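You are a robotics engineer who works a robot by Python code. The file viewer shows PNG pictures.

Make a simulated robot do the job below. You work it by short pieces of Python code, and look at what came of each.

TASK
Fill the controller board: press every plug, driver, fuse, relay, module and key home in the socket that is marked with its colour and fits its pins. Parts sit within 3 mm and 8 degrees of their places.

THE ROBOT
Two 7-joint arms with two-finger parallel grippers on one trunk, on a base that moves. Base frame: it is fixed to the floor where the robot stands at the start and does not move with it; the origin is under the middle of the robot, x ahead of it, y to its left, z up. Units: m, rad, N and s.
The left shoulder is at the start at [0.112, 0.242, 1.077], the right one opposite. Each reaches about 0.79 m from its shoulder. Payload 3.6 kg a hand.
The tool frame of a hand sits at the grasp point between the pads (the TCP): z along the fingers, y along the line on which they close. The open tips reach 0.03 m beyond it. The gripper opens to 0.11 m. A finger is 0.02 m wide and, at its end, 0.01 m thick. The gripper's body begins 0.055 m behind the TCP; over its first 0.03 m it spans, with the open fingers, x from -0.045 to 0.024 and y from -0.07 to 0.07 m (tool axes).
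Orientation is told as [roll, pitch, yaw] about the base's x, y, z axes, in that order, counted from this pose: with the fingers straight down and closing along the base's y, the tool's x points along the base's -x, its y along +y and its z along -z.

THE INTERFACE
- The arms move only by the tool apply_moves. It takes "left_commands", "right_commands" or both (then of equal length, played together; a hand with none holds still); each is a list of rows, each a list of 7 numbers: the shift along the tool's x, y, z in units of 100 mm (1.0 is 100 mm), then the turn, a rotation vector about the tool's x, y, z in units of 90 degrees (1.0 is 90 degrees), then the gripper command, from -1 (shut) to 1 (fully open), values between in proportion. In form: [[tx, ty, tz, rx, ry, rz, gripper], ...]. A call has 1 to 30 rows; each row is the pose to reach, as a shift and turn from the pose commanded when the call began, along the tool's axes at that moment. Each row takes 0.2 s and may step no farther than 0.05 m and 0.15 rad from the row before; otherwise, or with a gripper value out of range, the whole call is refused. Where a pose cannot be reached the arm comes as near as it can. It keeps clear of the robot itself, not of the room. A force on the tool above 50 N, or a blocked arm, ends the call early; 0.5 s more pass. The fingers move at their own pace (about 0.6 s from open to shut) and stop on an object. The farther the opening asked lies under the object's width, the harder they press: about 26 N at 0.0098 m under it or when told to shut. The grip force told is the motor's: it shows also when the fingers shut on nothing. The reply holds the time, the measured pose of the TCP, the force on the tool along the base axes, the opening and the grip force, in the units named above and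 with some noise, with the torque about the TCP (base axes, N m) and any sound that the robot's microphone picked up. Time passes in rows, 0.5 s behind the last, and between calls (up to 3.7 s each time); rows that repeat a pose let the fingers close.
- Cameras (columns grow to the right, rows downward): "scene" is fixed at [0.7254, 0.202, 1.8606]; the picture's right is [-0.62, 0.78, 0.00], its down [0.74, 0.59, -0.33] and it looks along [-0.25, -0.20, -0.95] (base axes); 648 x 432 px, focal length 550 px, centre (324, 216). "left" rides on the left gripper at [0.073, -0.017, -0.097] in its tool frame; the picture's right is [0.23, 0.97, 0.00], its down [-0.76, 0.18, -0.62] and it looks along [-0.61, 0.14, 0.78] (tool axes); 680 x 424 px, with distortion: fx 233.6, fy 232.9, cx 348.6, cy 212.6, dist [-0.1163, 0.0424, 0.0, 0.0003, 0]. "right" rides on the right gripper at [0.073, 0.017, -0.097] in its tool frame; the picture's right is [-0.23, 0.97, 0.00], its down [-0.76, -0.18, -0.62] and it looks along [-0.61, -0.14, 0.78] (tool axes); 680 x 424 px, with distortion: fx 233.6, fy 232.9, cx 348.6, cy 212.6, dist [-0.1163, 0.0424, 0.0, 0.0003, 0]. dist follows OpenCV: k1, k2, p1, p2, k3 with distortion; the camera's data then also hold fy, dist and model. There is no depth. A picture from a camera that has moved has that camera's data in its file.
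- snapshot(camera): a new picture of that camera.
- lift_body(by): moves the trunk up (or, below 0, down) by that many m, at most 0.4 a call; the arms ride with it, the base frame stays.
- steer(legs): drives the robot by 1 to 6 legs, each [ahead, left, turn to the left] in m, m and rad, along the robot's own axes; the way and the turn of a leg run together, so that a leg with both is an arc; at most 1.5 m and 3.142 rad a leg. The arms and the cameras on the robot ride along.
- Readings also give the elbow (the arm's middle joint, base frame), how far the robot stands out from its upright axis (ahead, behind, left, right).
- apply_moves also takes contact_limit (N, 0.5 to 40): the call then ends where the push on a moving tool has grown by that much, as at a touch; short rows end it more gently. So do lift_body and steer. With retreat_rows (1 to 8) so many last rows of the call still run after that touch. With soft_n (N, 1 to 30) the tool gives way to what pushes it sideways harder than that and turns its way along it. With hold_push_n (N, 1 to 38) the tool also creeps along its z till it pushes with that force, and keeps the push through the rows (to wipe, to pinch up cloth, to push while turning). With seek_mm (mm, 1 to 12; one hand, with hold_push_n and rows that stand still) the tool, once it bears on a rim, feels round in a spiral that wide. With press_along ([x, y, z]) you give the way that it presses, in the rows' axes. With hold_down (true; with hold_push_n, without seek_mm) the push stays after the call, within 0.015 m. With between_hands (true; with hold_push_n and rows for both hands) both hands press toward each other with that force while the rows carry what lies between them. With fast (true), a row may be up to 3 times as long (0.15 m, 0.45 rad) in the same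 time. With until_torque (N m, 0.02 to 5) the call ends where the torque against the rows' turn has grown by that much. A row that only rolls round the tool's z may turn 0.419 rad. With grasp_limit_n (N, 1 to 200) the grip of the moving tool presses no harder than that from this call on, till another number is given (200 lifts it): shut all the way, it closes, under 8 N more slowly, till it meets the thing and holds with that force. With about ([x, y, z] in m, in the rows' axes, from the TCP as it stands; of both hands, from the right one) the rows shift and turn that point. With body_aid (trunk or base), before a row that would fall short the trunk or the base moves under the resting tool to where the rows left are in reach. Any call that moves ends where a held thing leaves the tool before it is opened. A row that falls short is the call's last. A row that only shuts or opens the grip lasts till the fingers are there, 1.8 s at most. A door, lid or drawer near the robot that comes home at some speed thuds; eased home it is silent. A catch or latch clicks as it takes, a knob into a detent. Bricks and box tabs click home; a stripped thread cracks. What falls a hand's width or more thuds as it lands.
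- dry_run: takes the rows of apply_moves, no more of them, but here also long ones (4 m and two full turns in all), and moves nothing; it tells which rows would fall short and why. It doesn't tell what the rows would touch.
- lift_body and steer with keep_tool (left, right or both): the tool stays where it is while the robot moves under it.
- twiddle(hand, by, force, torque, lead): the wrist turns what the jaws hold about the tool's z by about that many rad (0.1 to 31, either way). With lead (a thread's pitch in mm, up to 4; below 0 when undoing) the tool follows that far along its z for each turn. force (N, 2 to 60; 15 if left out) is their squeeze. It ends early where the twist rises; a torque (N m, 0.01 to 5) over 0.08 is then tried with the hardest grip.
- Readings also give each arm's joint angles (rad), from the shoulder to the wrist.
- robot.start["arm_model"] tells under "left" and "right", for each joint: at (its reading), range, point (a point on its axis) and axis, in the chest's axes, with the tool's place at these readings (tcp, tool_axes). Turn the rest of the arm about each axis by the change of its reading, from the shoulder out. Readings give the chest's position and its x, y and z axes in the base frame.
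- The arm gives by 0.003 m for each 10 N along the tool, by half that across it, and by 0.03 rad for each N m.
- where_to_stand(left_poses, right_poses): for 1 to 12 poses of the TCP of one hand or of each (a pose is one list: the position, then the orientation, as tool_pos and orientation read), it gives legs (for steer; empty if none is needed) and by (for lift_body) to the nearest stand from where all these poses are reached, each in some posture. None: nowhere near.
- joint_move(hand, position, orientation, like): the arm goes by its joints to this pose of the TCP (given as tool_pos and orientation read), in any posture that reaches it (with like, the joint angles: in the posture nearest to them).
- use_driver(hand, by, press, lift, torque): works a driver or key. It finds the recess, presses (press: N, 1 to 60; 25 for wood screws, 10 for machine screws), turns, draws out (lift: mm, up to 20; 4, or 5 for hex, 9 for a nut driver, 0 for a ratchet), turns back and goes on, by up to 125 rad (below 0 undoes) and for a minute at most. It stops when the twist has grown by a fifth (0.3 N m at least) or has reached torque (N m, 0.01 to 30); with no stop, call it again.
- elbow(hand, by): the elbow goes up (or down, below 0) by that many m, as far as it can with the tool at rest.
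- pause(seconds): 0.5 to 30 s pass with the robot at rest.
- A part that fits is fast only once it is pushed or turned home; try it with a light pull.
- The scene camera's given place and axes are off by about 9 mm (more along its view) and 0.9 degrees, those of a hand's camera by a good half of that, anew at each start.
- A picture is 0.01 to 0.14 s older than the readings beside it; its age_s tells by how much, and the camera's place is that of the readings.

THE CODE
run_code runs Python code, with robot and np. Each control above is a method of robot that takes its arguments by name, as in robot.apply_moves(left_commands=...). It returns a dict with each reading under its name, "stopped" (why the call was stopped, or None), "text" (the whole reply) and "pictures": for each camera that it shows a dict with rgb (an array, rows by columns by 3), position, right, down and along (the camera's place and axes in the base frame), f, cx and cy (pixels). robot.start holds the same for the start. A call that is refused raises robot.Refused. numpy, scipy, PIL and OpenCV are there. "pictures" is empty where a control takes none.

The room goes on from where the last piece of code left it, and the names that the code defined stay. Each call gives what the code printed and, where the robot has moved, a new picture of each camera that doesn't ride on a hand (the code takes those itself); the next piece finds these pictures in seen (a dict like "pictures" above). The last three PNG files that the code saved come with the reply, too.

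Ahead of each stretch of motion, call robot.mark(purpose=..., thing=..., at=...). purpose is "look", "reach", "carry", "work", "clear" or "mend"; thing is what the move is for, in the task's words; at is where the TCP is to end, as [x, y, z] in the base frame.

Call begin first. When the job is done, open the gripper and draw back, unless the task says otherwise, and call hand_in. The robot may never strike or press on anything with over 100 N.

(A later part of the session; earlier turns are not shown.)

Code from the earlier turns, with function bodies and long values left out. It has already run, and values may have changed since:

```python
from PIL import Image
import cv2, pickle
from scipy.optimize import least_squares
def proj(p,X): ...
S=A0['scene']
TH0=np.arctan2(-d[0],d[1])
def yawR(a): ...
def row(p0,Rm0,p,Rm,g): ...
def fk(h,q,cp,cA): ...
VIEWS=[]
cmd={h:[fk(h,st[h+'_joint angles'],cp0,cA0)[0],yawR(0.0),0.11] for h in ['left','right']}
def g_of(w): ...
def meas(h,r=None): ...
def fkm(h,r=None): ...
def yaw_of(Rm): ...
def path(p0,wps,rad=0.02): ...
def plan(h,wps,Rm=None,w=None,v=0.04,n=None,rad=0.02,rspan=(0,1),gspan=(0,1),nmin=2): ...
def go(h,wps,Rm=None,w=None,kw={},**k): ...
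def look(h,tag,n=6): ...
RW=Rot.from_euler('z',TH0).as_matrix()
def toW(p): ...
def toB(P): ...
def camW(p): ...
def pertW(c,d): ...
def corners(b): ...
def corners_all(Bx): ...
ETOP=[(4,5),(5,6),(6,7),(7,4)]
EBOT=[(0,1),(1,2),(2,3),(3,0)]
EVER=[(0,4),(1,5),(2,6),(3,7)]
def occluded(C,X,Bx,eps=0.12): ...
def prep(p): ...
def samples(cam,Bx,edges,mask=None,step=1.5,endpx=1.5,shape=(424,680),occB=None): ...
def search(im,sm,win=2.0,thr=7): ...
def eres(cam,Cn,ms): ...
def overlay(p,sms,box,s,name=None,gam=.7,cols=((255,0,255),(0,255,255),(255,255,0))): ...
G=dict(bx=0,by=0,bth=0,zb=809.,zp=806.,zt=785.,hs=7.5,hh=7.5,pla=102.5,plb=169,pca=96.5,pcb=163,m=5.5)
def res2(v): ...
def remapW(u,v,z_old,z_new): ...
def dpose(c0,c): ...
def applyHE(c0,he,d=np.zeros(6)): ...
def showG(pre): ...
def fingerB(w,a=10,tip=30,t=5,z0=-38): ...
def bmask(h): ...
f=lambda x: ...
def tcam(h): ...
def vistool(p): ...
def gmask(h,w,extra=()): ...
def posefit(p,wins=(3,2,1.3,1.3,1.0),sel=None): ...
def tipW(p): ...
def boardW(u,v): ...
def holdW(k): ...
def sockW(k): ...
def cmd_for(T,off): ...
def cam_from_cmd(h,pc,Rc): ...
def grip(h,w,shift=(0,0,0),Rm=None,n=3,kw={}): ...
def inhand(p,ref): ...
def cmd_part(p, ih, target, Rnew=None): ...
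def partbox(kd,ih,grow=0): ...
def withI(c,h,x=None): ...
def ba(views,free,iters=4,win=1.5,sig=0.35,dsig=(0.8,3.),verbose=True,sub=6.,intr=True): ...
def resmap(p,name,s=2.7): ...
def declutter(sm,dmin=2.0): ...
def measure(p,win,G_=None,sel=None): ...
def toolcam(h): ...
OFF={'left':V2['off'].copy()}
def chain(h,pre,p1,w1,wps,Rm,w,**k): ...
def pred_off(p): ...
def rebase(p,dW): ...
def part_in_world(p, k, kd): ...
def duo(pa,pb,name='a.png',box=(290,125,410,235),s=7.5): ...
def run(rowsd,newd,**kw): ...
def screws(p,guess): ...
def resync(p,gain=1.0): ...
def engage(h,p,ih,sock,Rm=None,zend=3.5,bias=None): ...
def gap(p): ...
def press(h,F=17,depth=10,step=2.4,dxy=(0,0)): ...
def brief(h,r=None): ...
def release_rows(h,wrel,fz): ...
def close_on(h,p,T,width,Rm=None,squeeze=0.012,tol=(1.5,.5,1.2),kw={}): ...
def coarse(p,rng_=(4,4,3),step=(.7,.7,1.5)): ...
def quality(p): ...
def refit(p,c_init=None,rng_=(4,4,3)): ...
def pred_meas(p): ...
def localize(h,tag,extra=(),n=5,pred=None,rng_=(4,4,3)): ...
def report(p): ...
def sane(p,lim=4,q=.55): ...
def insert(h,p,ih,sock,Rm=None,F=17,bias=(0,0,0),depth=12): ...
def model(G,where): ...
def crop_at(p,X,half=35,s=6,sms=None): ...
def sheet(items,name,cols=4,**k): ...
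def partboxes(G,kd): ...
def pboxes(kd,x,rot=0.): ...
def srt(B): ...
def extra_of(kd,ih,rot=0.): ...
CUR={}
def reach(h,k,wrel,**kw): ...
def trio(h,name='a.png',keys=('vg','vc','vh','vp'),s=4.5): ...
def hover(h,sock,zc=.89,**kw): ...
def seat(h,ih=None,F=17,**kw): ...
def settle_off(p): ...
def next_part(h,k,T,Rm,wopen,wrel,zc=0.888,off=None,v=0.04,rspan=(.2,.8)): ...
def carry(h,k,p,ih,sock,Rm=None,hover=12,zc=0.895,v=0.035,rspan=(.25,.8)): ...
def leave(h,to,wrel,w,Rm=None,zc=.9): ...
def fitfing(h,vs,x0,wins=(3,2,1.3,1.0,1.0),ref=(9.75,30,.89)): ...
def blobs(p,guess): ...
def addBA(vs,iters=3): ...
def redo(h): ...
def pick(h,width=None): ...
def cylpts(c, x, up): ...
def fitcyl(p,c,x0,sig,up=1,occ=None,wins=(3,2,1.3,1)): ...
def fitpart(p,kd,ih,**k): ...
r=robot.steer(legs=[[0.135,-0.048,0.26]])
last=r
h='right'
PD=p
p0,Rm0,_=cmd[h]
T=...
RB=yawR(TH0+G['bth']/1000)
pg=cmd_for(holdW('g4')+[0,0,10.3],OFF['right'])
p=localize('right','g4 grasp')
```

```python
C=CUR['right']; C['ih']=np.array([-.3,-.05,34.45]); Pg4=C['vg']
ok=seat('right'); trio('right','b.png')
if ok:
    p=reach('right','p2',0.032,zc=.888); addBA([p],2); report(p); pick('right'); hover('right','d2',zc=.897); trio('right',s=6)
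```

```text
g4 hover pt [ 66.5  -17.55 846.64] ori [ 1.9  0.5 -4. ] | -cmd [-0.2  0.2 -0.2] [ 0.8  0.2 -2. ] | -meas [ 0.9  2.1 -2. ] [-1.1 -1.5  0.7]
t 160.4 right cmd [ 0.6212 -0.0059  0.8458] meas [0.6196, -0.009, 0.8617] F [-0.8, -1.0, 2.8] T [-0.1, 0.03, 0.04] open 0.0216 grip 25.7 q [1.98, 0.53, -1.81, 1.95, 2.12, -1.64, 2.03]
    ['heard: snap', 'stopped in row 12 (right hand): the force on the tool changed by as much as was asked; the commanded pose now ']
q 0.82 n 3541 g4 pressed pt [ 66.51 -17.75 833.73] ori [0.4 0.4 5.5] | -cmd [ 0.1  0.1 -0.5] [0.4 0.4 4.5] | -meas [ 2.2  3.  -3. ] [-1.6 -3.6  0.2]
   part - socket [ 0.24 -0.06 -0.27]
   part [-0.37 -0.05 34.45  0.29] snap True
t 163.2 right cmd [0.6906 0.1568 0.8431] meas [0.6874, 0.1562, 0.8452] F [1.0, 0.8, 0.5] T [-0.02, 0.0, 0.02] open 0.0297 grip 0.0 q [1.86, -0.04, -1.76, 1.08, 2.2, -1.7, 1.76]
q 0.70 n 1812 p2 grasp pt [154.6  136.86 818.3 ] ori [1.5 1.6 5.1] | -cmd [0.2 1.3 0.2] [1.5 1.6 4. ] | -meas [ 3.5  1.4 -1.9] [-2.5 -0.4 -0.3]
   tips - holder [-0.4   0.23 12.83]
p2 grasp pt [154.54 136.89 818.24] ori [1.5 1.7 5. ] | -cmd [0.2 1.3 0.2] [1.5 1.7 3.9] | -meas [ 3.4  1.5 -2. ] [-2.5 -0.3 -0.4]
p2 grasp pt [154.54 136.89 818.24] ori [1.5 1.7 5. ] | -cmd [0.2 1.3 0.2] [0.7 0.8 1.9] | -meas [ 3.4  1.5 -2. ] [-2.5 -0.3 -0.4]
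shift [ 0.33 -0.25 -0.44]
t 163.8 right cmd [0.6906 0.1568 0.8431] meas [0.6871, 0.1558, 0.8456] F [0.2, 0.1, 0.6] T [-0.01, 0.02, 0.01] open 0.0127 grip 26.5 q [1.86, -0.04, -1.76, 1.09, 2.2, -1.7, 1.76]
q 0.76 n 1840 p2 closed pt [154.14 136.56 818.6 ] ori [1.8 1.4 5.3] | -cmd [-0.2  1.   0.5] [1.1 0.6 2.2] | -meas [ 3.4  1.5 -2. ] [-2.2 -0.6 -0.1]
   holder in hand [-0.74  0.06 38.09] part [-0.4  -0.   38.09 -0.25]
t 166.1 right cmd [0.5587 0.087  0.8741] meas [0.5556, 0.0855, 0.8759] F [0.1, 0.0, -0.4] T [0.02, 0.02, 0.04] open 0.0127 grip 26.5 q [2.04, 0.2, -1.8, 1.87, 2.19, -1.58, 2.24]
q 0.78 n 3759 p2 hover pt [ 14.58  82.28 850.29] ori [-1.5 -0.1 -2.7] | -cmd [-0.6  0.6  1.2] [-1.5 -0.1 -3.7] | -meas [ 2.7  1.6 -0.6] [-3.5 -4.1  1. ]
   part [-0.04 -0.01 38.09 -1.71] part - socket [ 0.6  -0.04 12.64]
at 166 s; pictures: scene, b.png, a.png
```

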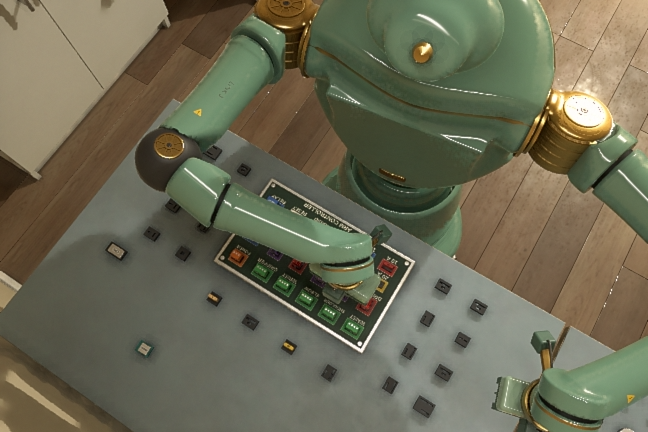

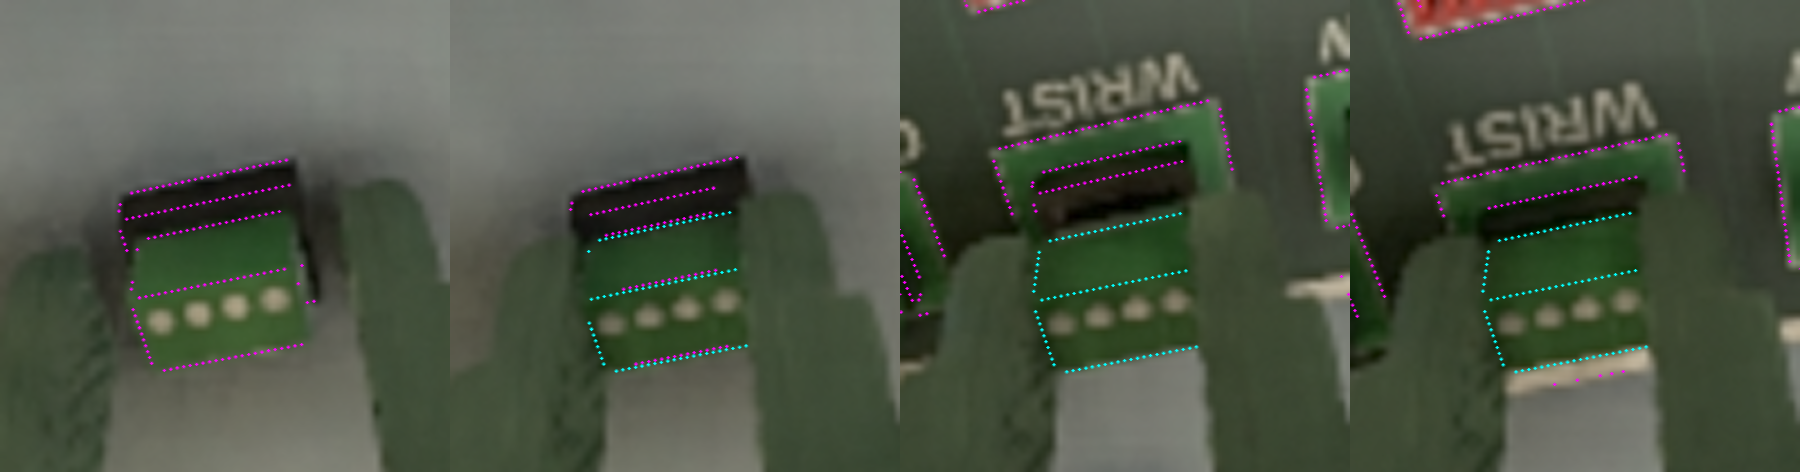

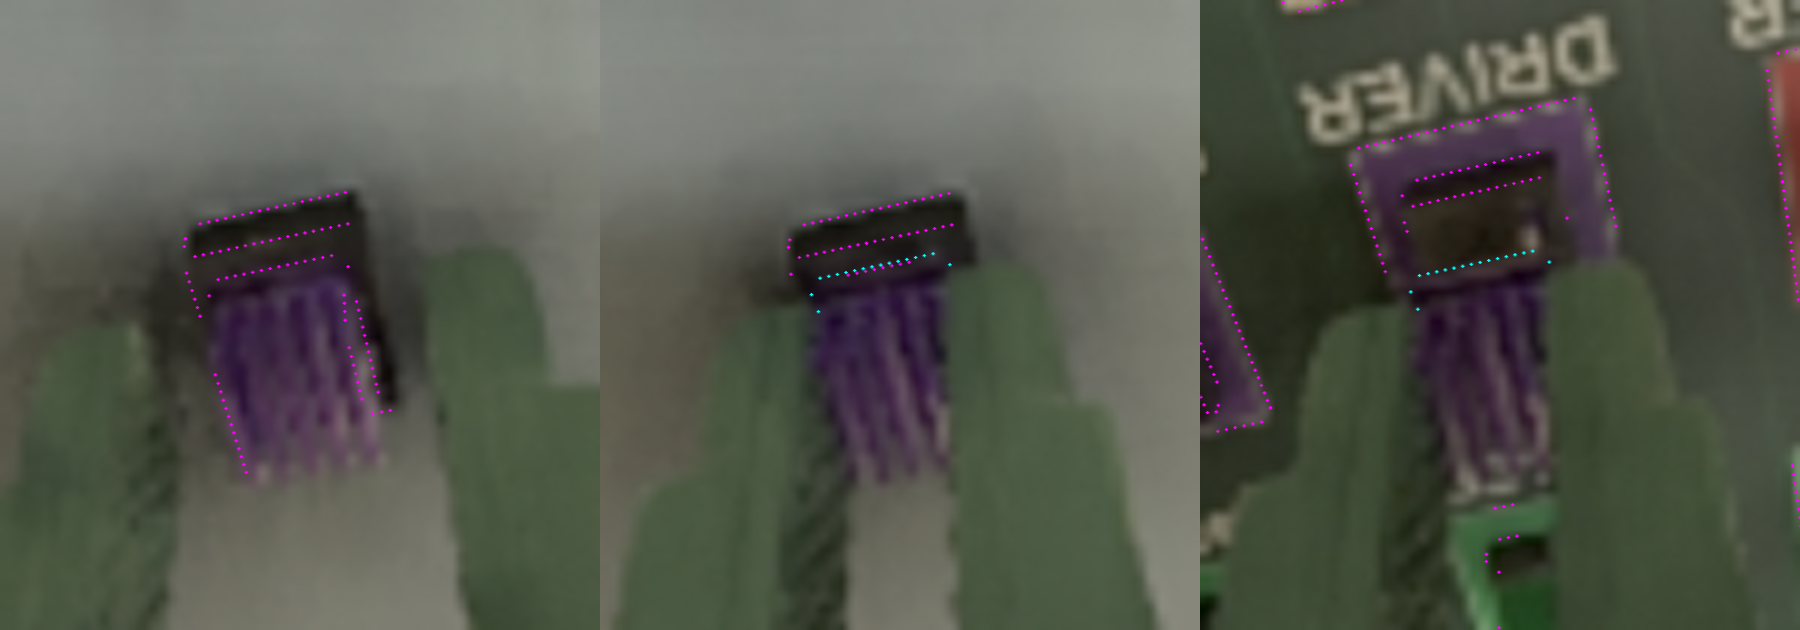

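```python
ok=seat('right'); trio('right','b.png')
if ok:
    p=reach('right','fy',0.026,zc=.888); pick('right'); hover('right','f20',zc=.895); trio('right',s=6)
```

```text
p2 hover pt [ 14.58  82.28 850.29] ori [-1.5 -0.1 -2.7] | -cmd [-0.6  0.6  1.2] [-0.6 -0.1 -1.5] | -meas [ 2.7  1.6 -0.6] [-3.5 -4.1  1. ]
t 169.0 right cmd [0.5581 0.0869 0.8481] meas [0.5551, 0.0861, 0.8636] F [-0.5, -1.3, 1.8] T [-0.02, 0.07, 0.03] open 0.0127 grip 26.0 q [2.02, 0.2, -1.82, 1.87, 2.15, -1.57, 2.24]
    ['heard: snap', 'stopped in row 12 (right hand): the force on the tool changed by as much as was asked; the commanded pose now ']
q 0.76 n 3714 p2 pressed pt [ 13.88  82.79 837.41] ori [ 0.2 -3.7 -2.7] | -cmd [-0.7  1.1  0.9] [ 0.2 -3.7 -3.7] | -meas [ 2.3  1.5 -1.2] [-1.8 -3.7  1. ]
   part - socket [-0.05  0.48 -0.24]
   part [-0.17 -0.   38.09  0.12] snap True
t 171.5 right cmd [0.7002 0.0718 0.8401] meas [0.6997, 0.0696, 0.8424] F [-0.9, -0.4, -0.3] T [-0.01, -0.05, 0.02] open 0.0319 grip 0.2 q [1.89, 0.25, -1.79, 1.41, 2.16, -1.65, 1.77]
q 0.66 n 1650 fy grasp pt [155.08  49.37 815.1 ] ori [-1.3  3.2  2.8] | -cmd [ 1.1 -0.6 -0. ] [-1.3  3.2  1.8] | -meas [ 1.9  1.5 -2.3] [-1.3  0.2 -1.5]
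   tips - holder [ 0.16 -0.39  9.59]
fy grasp pt [155.08  49.37 815.1 ] ori [-1.3  3.2  2.8] | -cmd [ 1.2 -0.6 -0. ] [-0.7  1.6  0.9] | -meas [ 1.9  1.5 -2.3] [-1.3  0.2 -1.5]
shift [-0.16  0.39 -0.29]
t 172.1 right cmd [0.7002 0.0718 0.8401] meas [0.6981, 0.0701, 0.8423] F [0.6, 0.9, 1.1] T [-0.02, 0.03, -0.01] open 0.0175 grip 26.1 q [1.89, 0.25, -1.79, 1.4, 2.16, -1.65, 1.77]
q 0.67 n 1640 fy closed pt [154.66  49.92 814.76] ori [-1.5  2.8  3.3] | -cmd [ 0.8 -0.  -0.3] [-0.9  1.2  1.4] | -meas [ 3.   1.4 -2.5] [-1.5 -0.2 -1. ]
   holder in hand [-0.29 -0.16 34.26] part [ 0.13 -0.   34.26 -2.4 ]
t 174.7 right cmd [0.5071 0.1295 0.8712] meas [0.5053, 0.1286, 0.8735] F [-0.3, -0.6, -0.4] T [0.0, -0.01, 0.0] open 0.0175 grip 25.7 q [2.07, 0.02, -1.81, 1.83, 2.19, -1.53, 2.35]
q 0.80 n 2983 fy hover pt [-31.73 130.23 846.38] ori [-1.5  0.4  4.3] | -cmd [-0.7  0.3  0.2] [-1.5  0.4  3.3] | -meas [ 1.3  0.9 -2.1] [-1.5 -2.6 -0. ]
   part [ 0.34  0.01 34.26  4.22] part - socket [-0.17 -0.27 12.57]
at 175 s; pictures: scene, b.png, a.png
```

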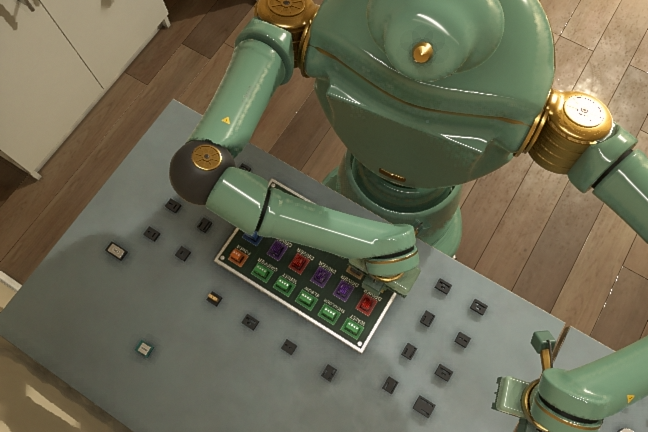

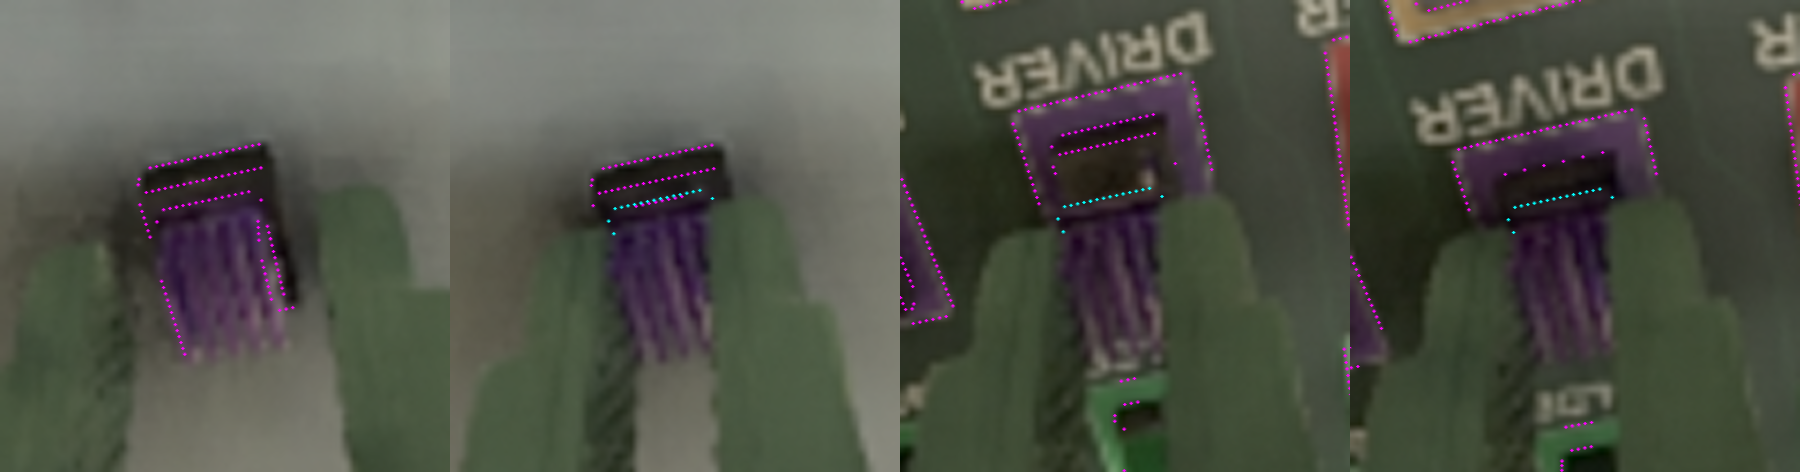

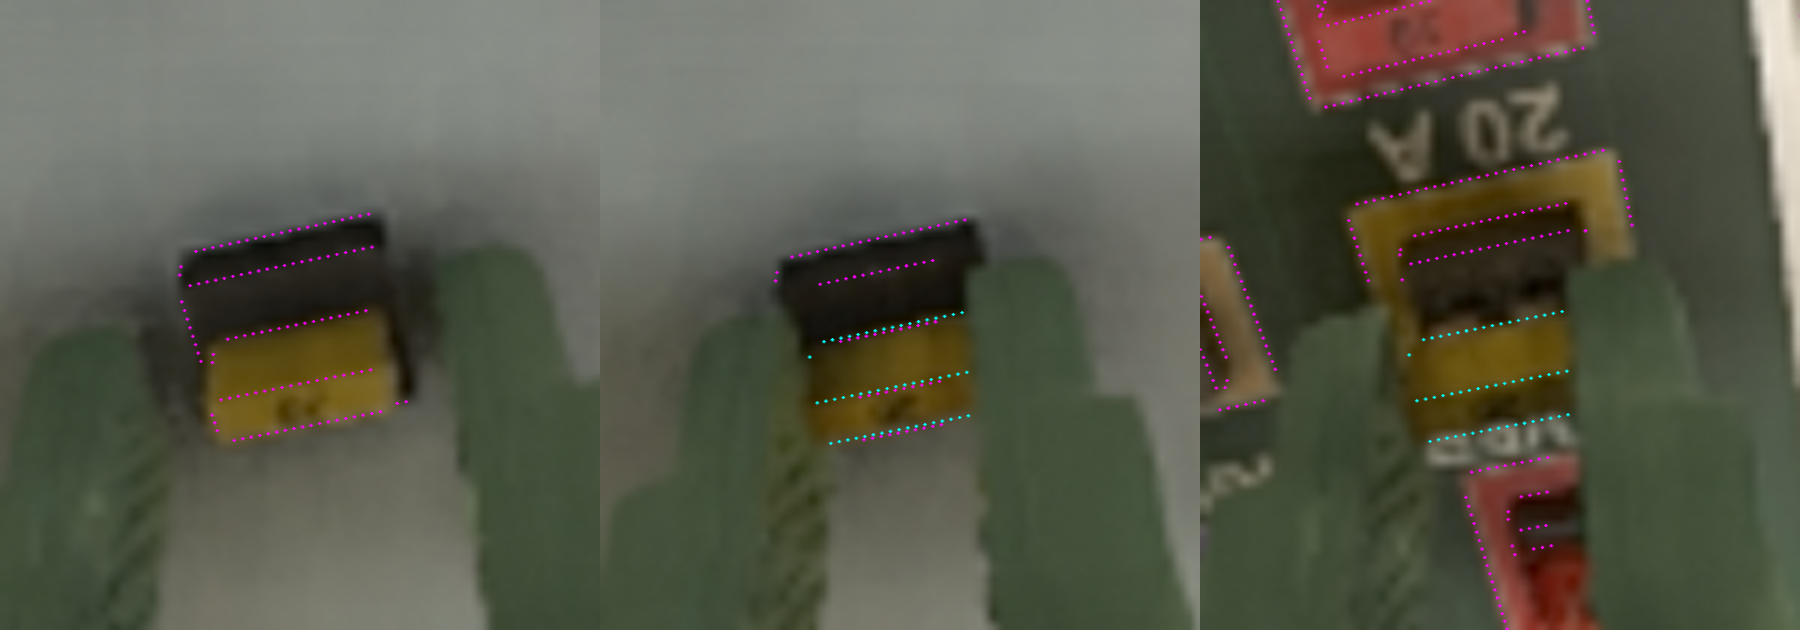

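```python
ok=seat('right'); trio('right','b.png')
if ok:
    Pft=reach('right','ft',0.029,zc=.89); pick('right'); hover('right','f5',zc=.897); trio('right',s=6)
    overlay(Pft,[],(0,100,420,330),4.4,'c.png')
```

```text
fy hover pt [-31.73 130.23 846.38] ori [-1.5  0.4  4.3] | -cmd [-0.7  0.3  0.2] [-0.6  0.1  1.3] | -meas [ 1.3  0.9 -2.1] [-1.5 -2.6 -0. ]
t 177.6 right cmd [0.5073 0.1298 0.8452] meas [0.5063, 0.1292, 0.859] F [-1.2, -0.9, 1.7] T [-0.05, 0.02, 0.0] open 0.0175 grip 25.8 q [2.04, 0.01, -1.83, 1.83, 2.16, -1.51, 2.34]
    ['heard: snap', 'stopped in row 12 (right hand): the force on the tool changed by as much as was asked; the commanded pose now ']
q 0.81 n 2969 fy pressed pt [-31.18 130.92 833.06] ori [-2.5  0.5  4.3] | -cmd [-0.3  0.7 -0.5] [-2.5  0.5  3.3] | -meas [ 0.8  1.1 -0.9] [-2.5 -2.5 -0. ]
   part - socket [ 0.38  0.41 -0.75]
   part [ 0.08  0.   34.26  0.81] snap True
t 181.3 right cmd [ 0.7198 -0.0961  0.8401] meas [0.7166, -0.0979, 0.8414] F [0.7, 0.2, -0.2] T [0.01, 0.01, 0.02] open 0.0321 grip 0.0 q [1.9, 0.75, -1.81, 1.74, 2.08, -1.63, 1.61]
q 0.76 n 1112 ft grasp pt [ 153.35 -120.8   814.52] ori [ 1.8 -4.4  1.1] | -cmd [-0.4 -1.8 -0.6] [ 1.8 -4.4  0.1] | -meas [ 3.  -0.4 -1.9] [-0.2 -3.4 -0.3]
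   tips - holder [-1.69 -0.06  9.02]
ft grasp pt [ 153.35 -120.8   814.52] ori [ 1.8 -4.4  1.1] | -cmd [-0.4 -1.8 -0.6] [ 0.9 -2.2  0. ] | -meas [ 3.  -0.4 -1.9] [-0.2 -3.4 -0.3]
shift [1.69 0.06 0.28]
t 182.4 right cmd [ 0.7215 -0.0958  0.8404] meas [0.7197, -0.0989, 0.8407] F [0.3, -0.1, 0.6] T [0.01, 0.0, -0.02] open 0.018 grip 26.1 q [1.9, 0.74, -1.81, 1.73, 2.09, -1.64, 1.6]
q 0.71 n 1010 ft closed pt [ 155.08 -120.46  814.6 ] ori [ 2.4 -3.6  1.7] | -cmd [-0.4 -1.6 -0.8] [ 1.5 -1.4  0.7] | -meas [ 1.8  1.3 -1.1] [ 0.4 -2.6  0.4]
   holder in hand [ 0.08 -0.3  34.1 ] part [ 0.25 -0.01 34.1  -2.38]
t 185.9 right cmd [0.5139 0.0825 0.8714] meas [0.5116, 0.0792, 0.8738] F [0.1, -0.5, 0.6] T [0.0, -0.01, 0.02] open 0.018 grip 25.9 q [2.09, 0.17, -1.83, 2.0, 2.16, -1.51, 2.36]
q 0.80 n 3140 ft hover pt [-29.44  82.57 846.92] ori [ 2.6 -2.6  1.7] | -cmd [0.3 0.  0.5] [ 2.6 -2.6  0.7] | -meas [ 3.   3.  -1.9] [ 0.6 -1.6  0.4]
   part [ 0.57 -0.03 34.1   2.83] part - socket [ 2.02  0.2  13.26]
at 186 s; pictures: scene, b.png, a.png, c.png
```

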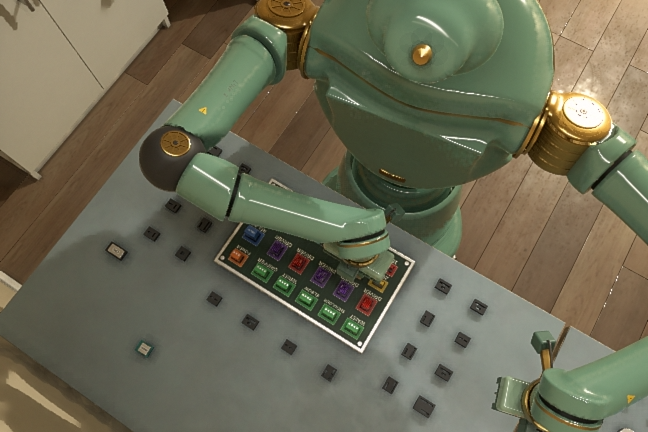

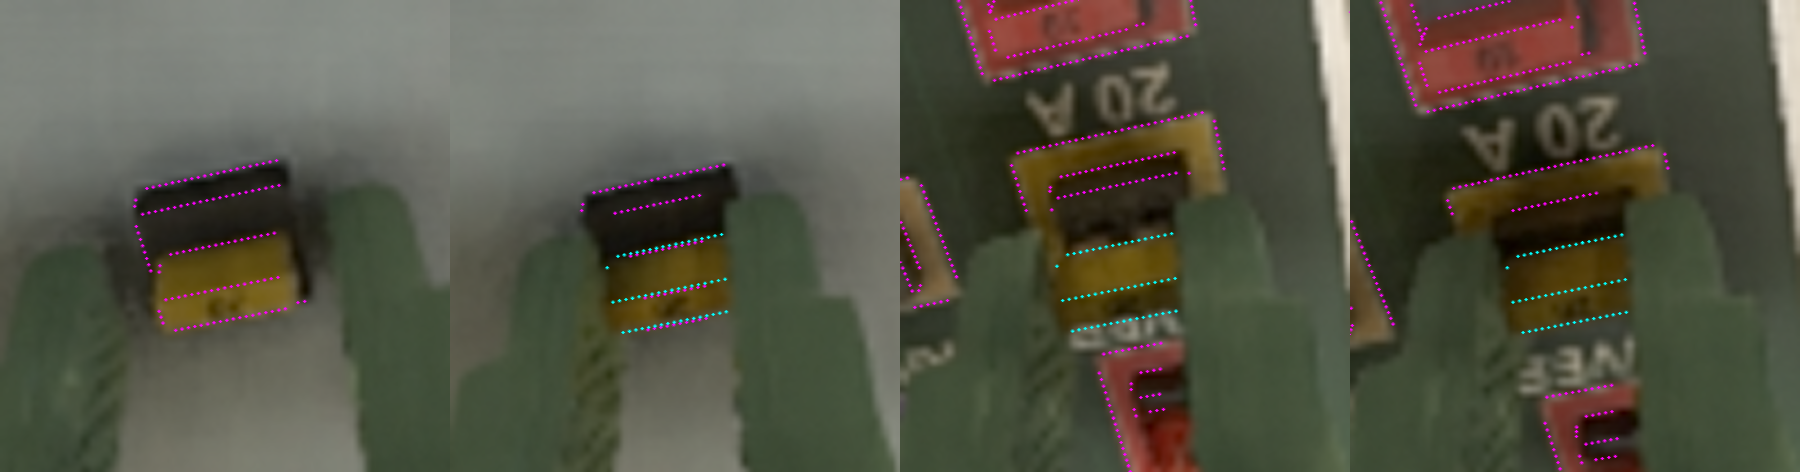

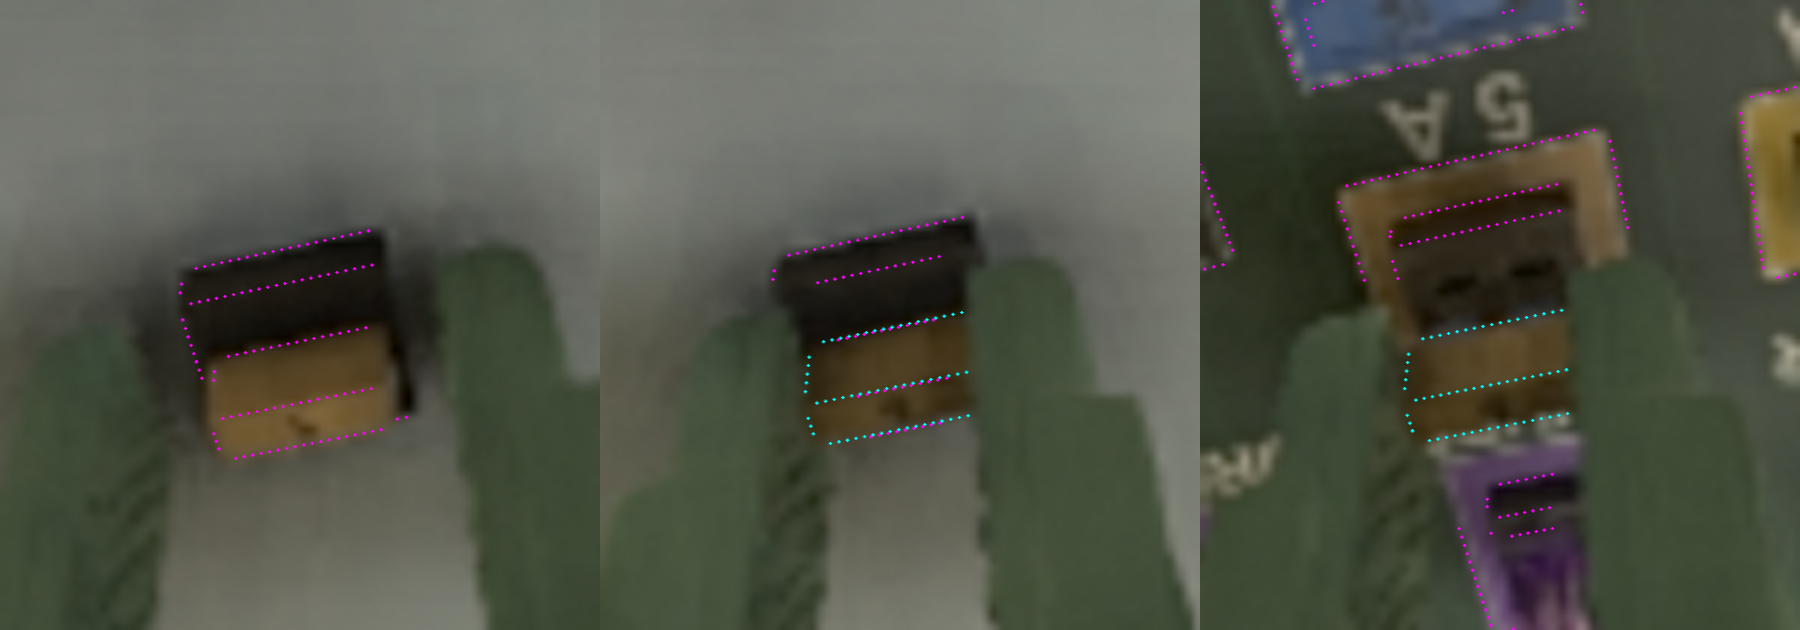

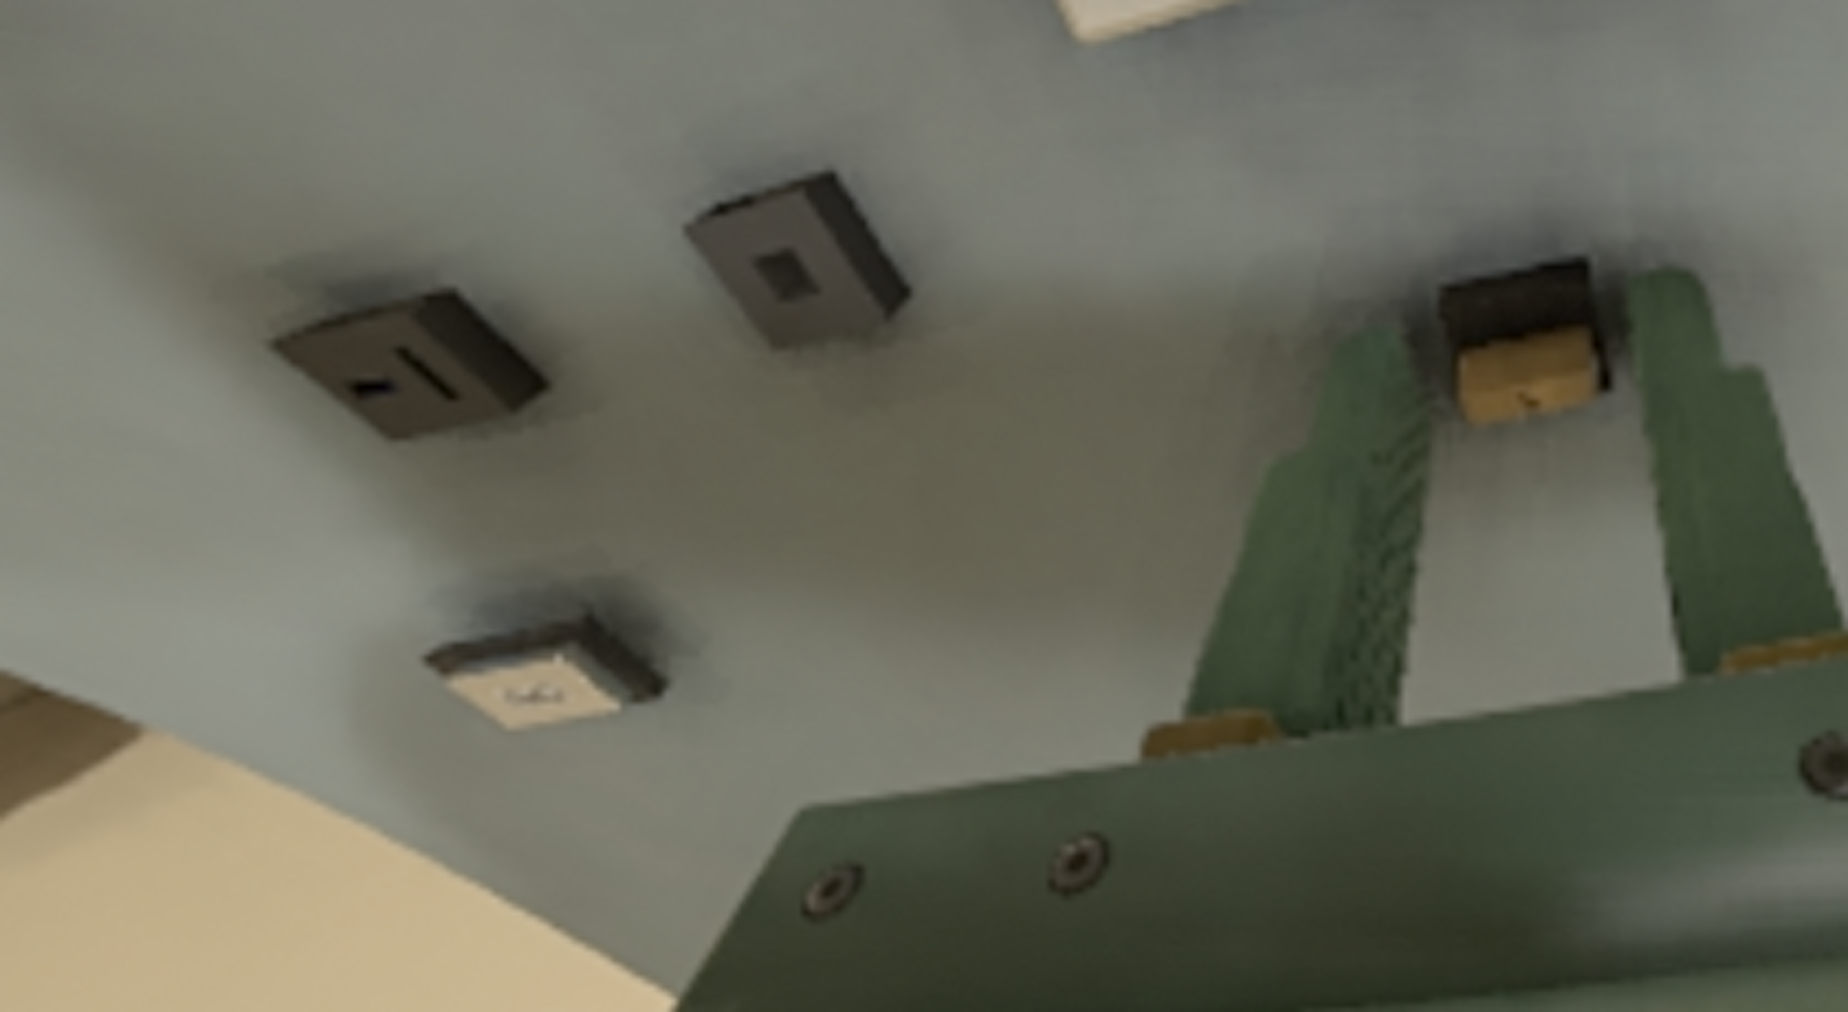

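```python
CUR['right']['ih'][0]=.35
ok=seat('right'); trio('right','b.png')
MP={'cpu':np.array([179.5,-337.5,808]),'radio':np.array([298.8,-175.6,808])}
def visible_views(X):
    out=[]
    for p in VIEWS:
        if 'c' not in p or p['hand']=='scene': continue
        c=(X-p['c']['position'])@p['c']['R']; uv=proj(p['c'],X)
        if c[2]>20 and np.hypot(*c[:2])<1.7*c[2] and 15<uv[0]<665 and 15<uv[1]<409 and not p['mask'][int(uv[1]),int(uv[0])]: out.append((np.linalg.norm(c),p))
    return [p for d,p in sorted(out,key=lambda a:a[0])]
MV={k:visible_views(X) for k,X in MP.items()}
for k in MV: print(k,[(p['tag'],int(np.linalg.norm(MP[k]-p['c']['position']))) for p in MV[k]][:16])
sheet([(p,MP['cpu']) for p in MV['cpu'][:7]]+[(S,MP['cpu'])],'a.png',half=32,s=7,sms=[])
sheet([(p,MP['radio']) for p in MV['radio'][:7]]+[(S,MP['radio'])],'c.png',half=22,s=10,sms=[])
```

```text
ft hover pt [-29.44  82.57 846.92] ori [ 2.6 -2.6  1.7] | -cmd [0.3 0.  0.5] [ 1.1 -1.1  0.3] | -meas [ 3.   3.  -1.9] [ 0.6 -1.6  0.4]
t 188.8 right cmd [0.5121 0.0822 0.846 ] meas [0.5122, 0.0803, 0.8593] F [1.1, 1.0, 1.9] T [0.01, -0.02, 0.04] open 0.018 grip 26.3 q [2.07, 0.16, -1.85, 2.0, 2.12, -1.49, 2.37]
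    ['heard: snap', 'stopped in row 12 (right hand): the force on the tool changed by as much as was asked; the commanded pose now ']
q 0.78 n 3068 ft pressed pt [-31.28  82.42 833.3 ] ori [1.4 0.7 1.1] | -cmd [0.3 0.  0.1] [1.4 0.7 0.1] | -meas [ 0.5  1.8 -1. ] [-1.6 -1.3 -0.2]
   part - socket [ 0.05  0.03 -0.35]
   part [ 0.15 -0.04 34.1  -1.56] snap True
cpu [('b2 grasp', 202), ('key closed', 233), ('ft closed', 288), ('ft grasp', 288), ('g4 grasp', 360), ('g4 closed', 360), ('g5 pressed', 376), ('g5 hover', 380), ('after drive', 410), ('r2 hover', 415), ('g4 pressed', 416), ('g4 hover', 421), ('p2 pressed', 525), ('p2 hover', 528), ('ft pressed', 545), ('ft hover', 548)]
radio [('after drive', 371), ('g2 pressed', 416), ('g2 engaged', 418), ('g2 hover', 419), ('p2 grasp', 420), ('p2 closed', 420), ('g1 pressed', 445), ('g1 touch', 446), ('g1 hover', 449), ('r1 pressed', 483), ('r1 hover', 488), ('g1 high', 638)]
at 189 s; pictures: scene, b.png, a.png, c.png
```

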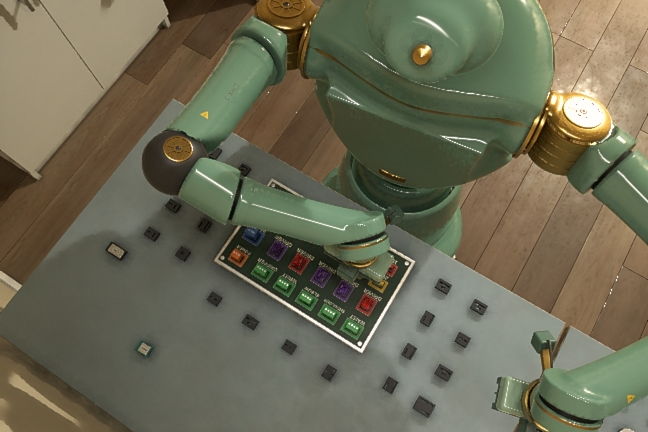

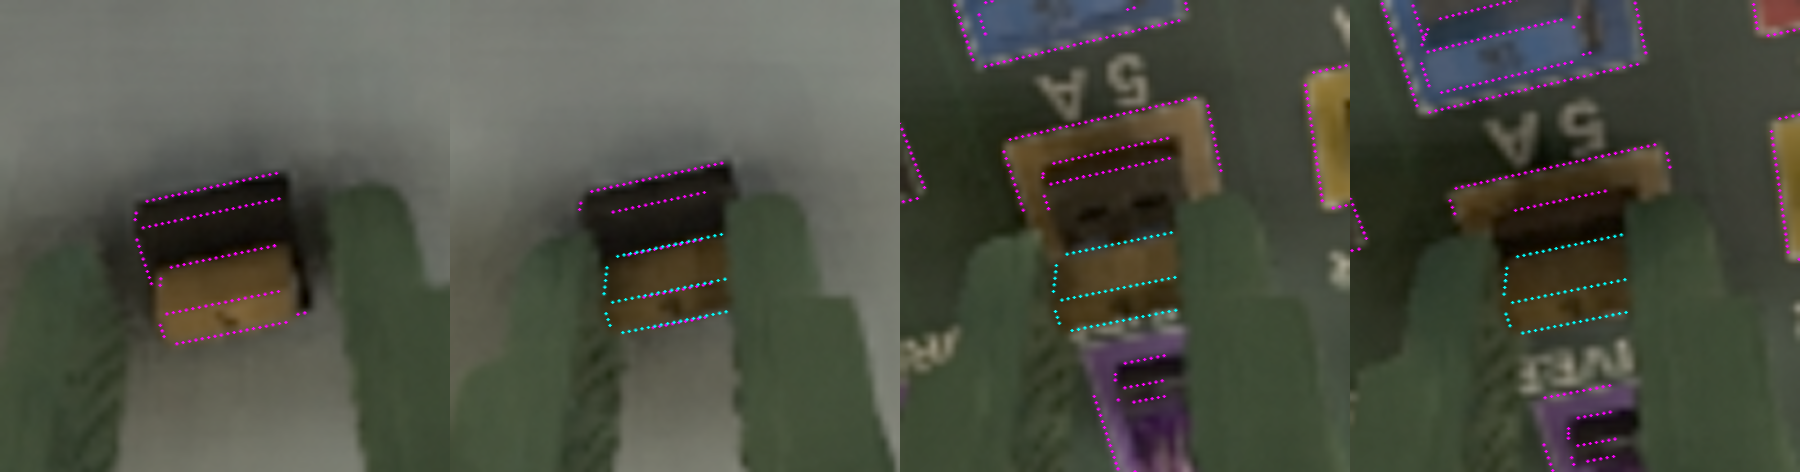

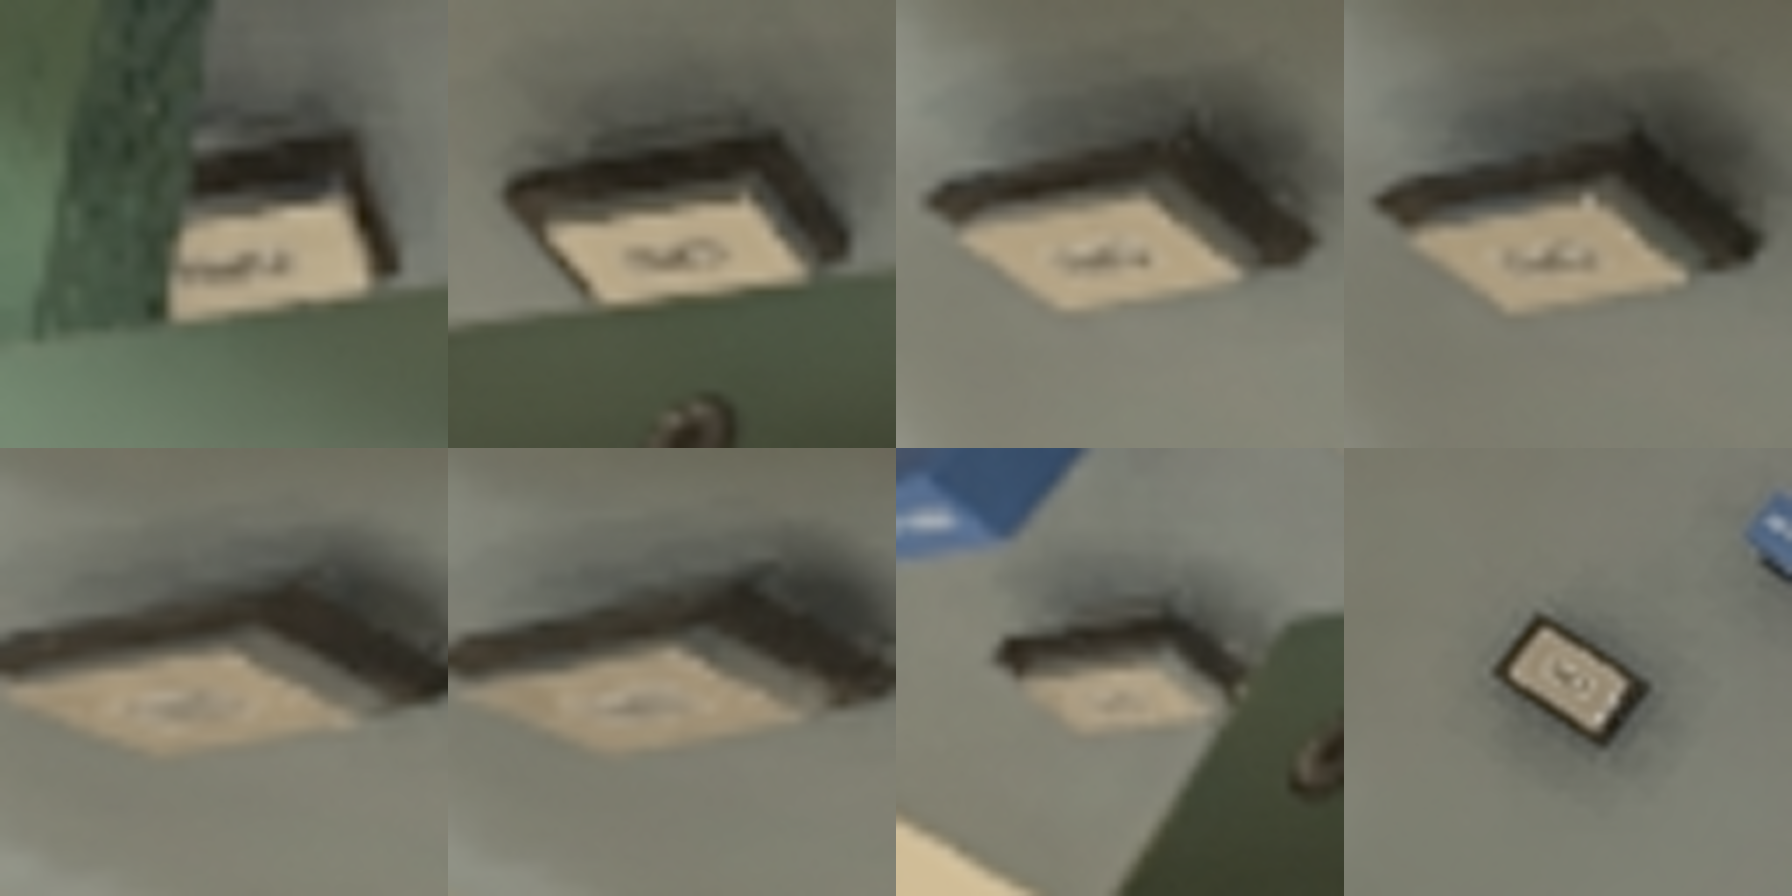

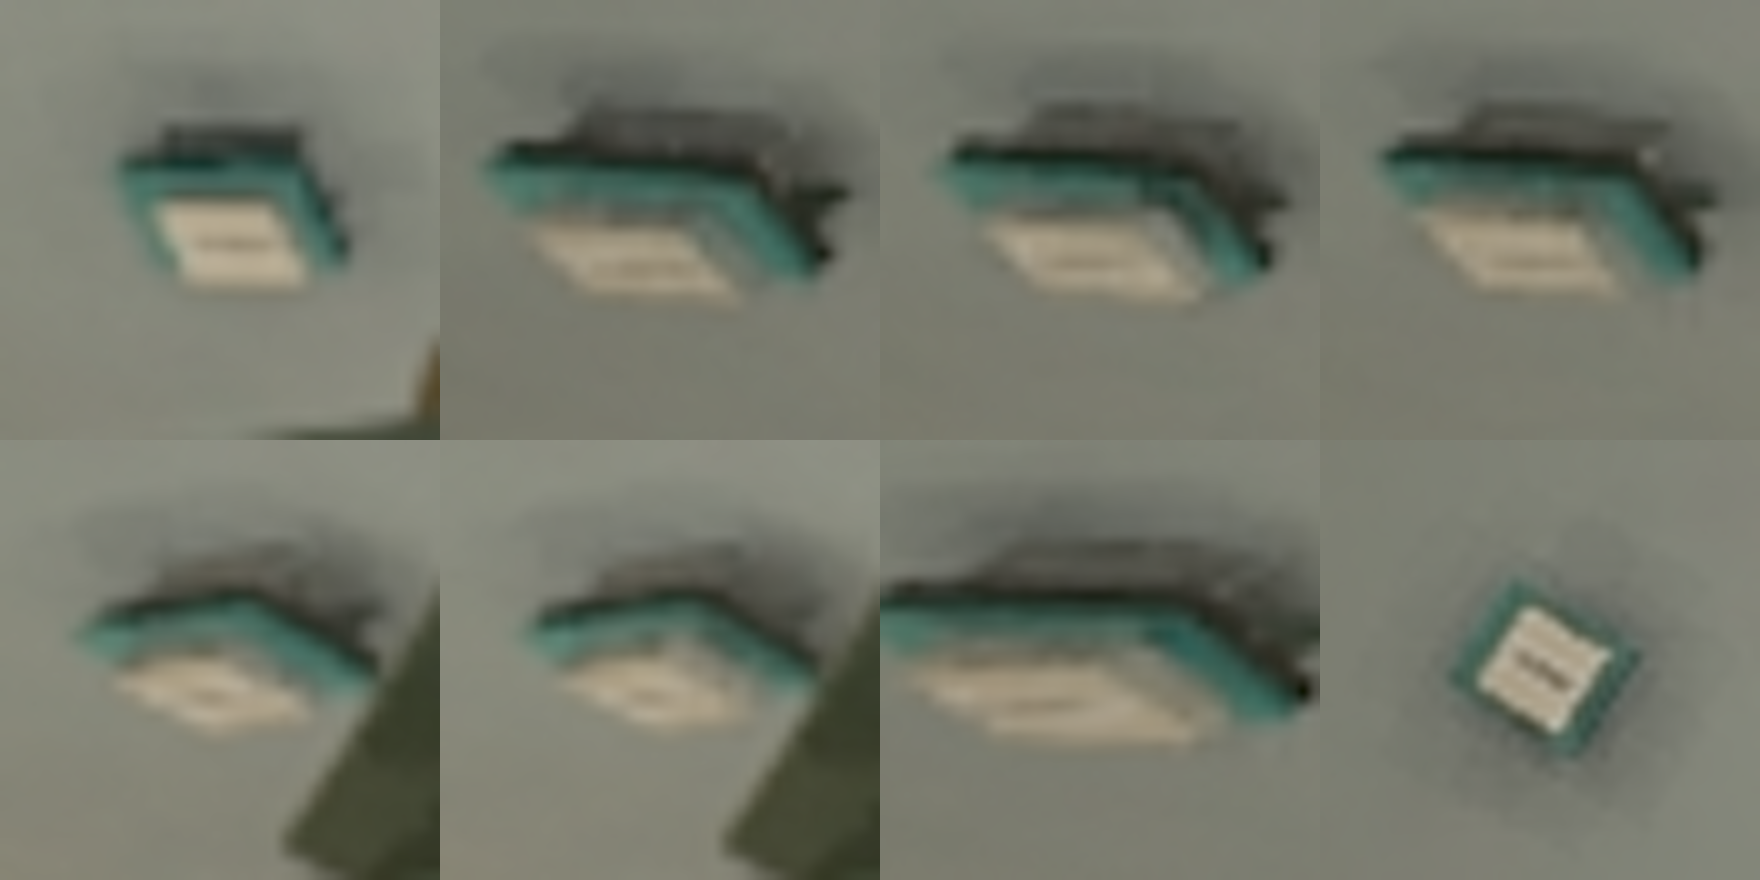

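```python
# x = cx,cy,yaw(mrad),pa,pb,z0,z1,sa,sb,z2
def modB(x): return np.array([[x[0],x[1],x[2]/1000,x[3],x[4],x[5],x[6]],[x[0],x[1],x[2]/1000,x[7],x[8],x[6],x[9]]])
MODE=[(0,e) for e in ETOP+EBOT]+[(1,e) for e in ETOP+EBOT+EVER]
def fitmod(vs,x0,sig,wins=(2.5,2,1.5,1.2,1,1),E=MODE):
    x=np.array(x0,float); x0=x.copy()
    for win in wins:
        M=[]
        for p in vs:
            sm=samples(p['c'],modB(x),E,p.get('mask2',p['mask']),step=1.,endpx=1.,shape=p['rgb'].shape); sm=declutter(sm,1.5); p['msm']=sm; M.append(search(prep(p),sm,win,6))
        s_=least_squares(lambda x:np.r_[np.concatenate([eres(p['c'],corners_all(modB(x)),m) for p,m in zip(vs,M)])/.35/2,(x-x0)/sig],x,loss='cauchy'); x=s_.x
    print(x.round(2),np.sqrt(np.diag(np.linalg.inv(s_.jac.T@s_.jac))).round(2)); return x
zt=G['zt']; print(zt)
sig=np.array([3,3,50,1,1,1,1,1.5,2,2])
vc_=[p for p in MV['cpu'] if p['tag'] in('b2 grasp','key closed','ft closed','g4 grasp','after drive','g5 hover')]+[S]
vr_=[p for p in MV['radio'] if p['tag'] in('after drive','g2 pressed','g2 hover','p2 grasp','g1 hover','r1 hover')]+[S]
MX={}
MX['cpu']=fitmod(vc_,[179.3,-337,0,11,20,zt+7,zt+11,8.5,15,zt+15],sig)
MX['radio']=fitmod(vr_,[298.5,-175.3,0,11,14,zt+7,zt+11,8.5,9.5,zt+15],sig)
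Image.fromarray(np.vstack([np.hstack([crop_at(p,MP['cpu'],32,7,[p['msm']]) for p in (vc_[0],vc_[1],vc_[2],vc_[-1])]),np.hstack([cv2.resize(crop_at(p,MP['radio'],22,10,[p['msm']]),(448,448)) for p in (vr_[0],vr_[1],vr_[3],vr_[-1])])])).save('a.png')
showG(('sa_c','sb_c','sa_r','sb_r','su_c','sv_c','su_ra','sv_ra','sv_res'))
```

```text
797.1869533780506
[ 179.27 -335.25   -2.68   10.56   18.15  805.07  809.65    8.08   15.17  813.34] [0.17 0.35 6.01 0.2  0.45 0.28 0.2  0.09 0.11 0.19]
[ 299.29 -175.95   79.94   11.4    14.2   803.9   807.52    7.97    8.53  812.1 ] [ 0.3   0.3  13.82  0.22  0.22  0.23  0.2   0.19  0.21  0.17]
{'sa_rel': 9.31, 'sb_rel': 12.55, 'sa_cpu': 12.72, 'sb_cpu': 21.54, 'sa_radio': 12.29, 'sb_radio': 15.44, 'su_cpu': -49.79, 'sv_cpu': 20.31, 'su_radio': -49.93, 'sv_radio': -30.03, 'sv_reset': -78.99}
at 189 s; pictures: a.png
```

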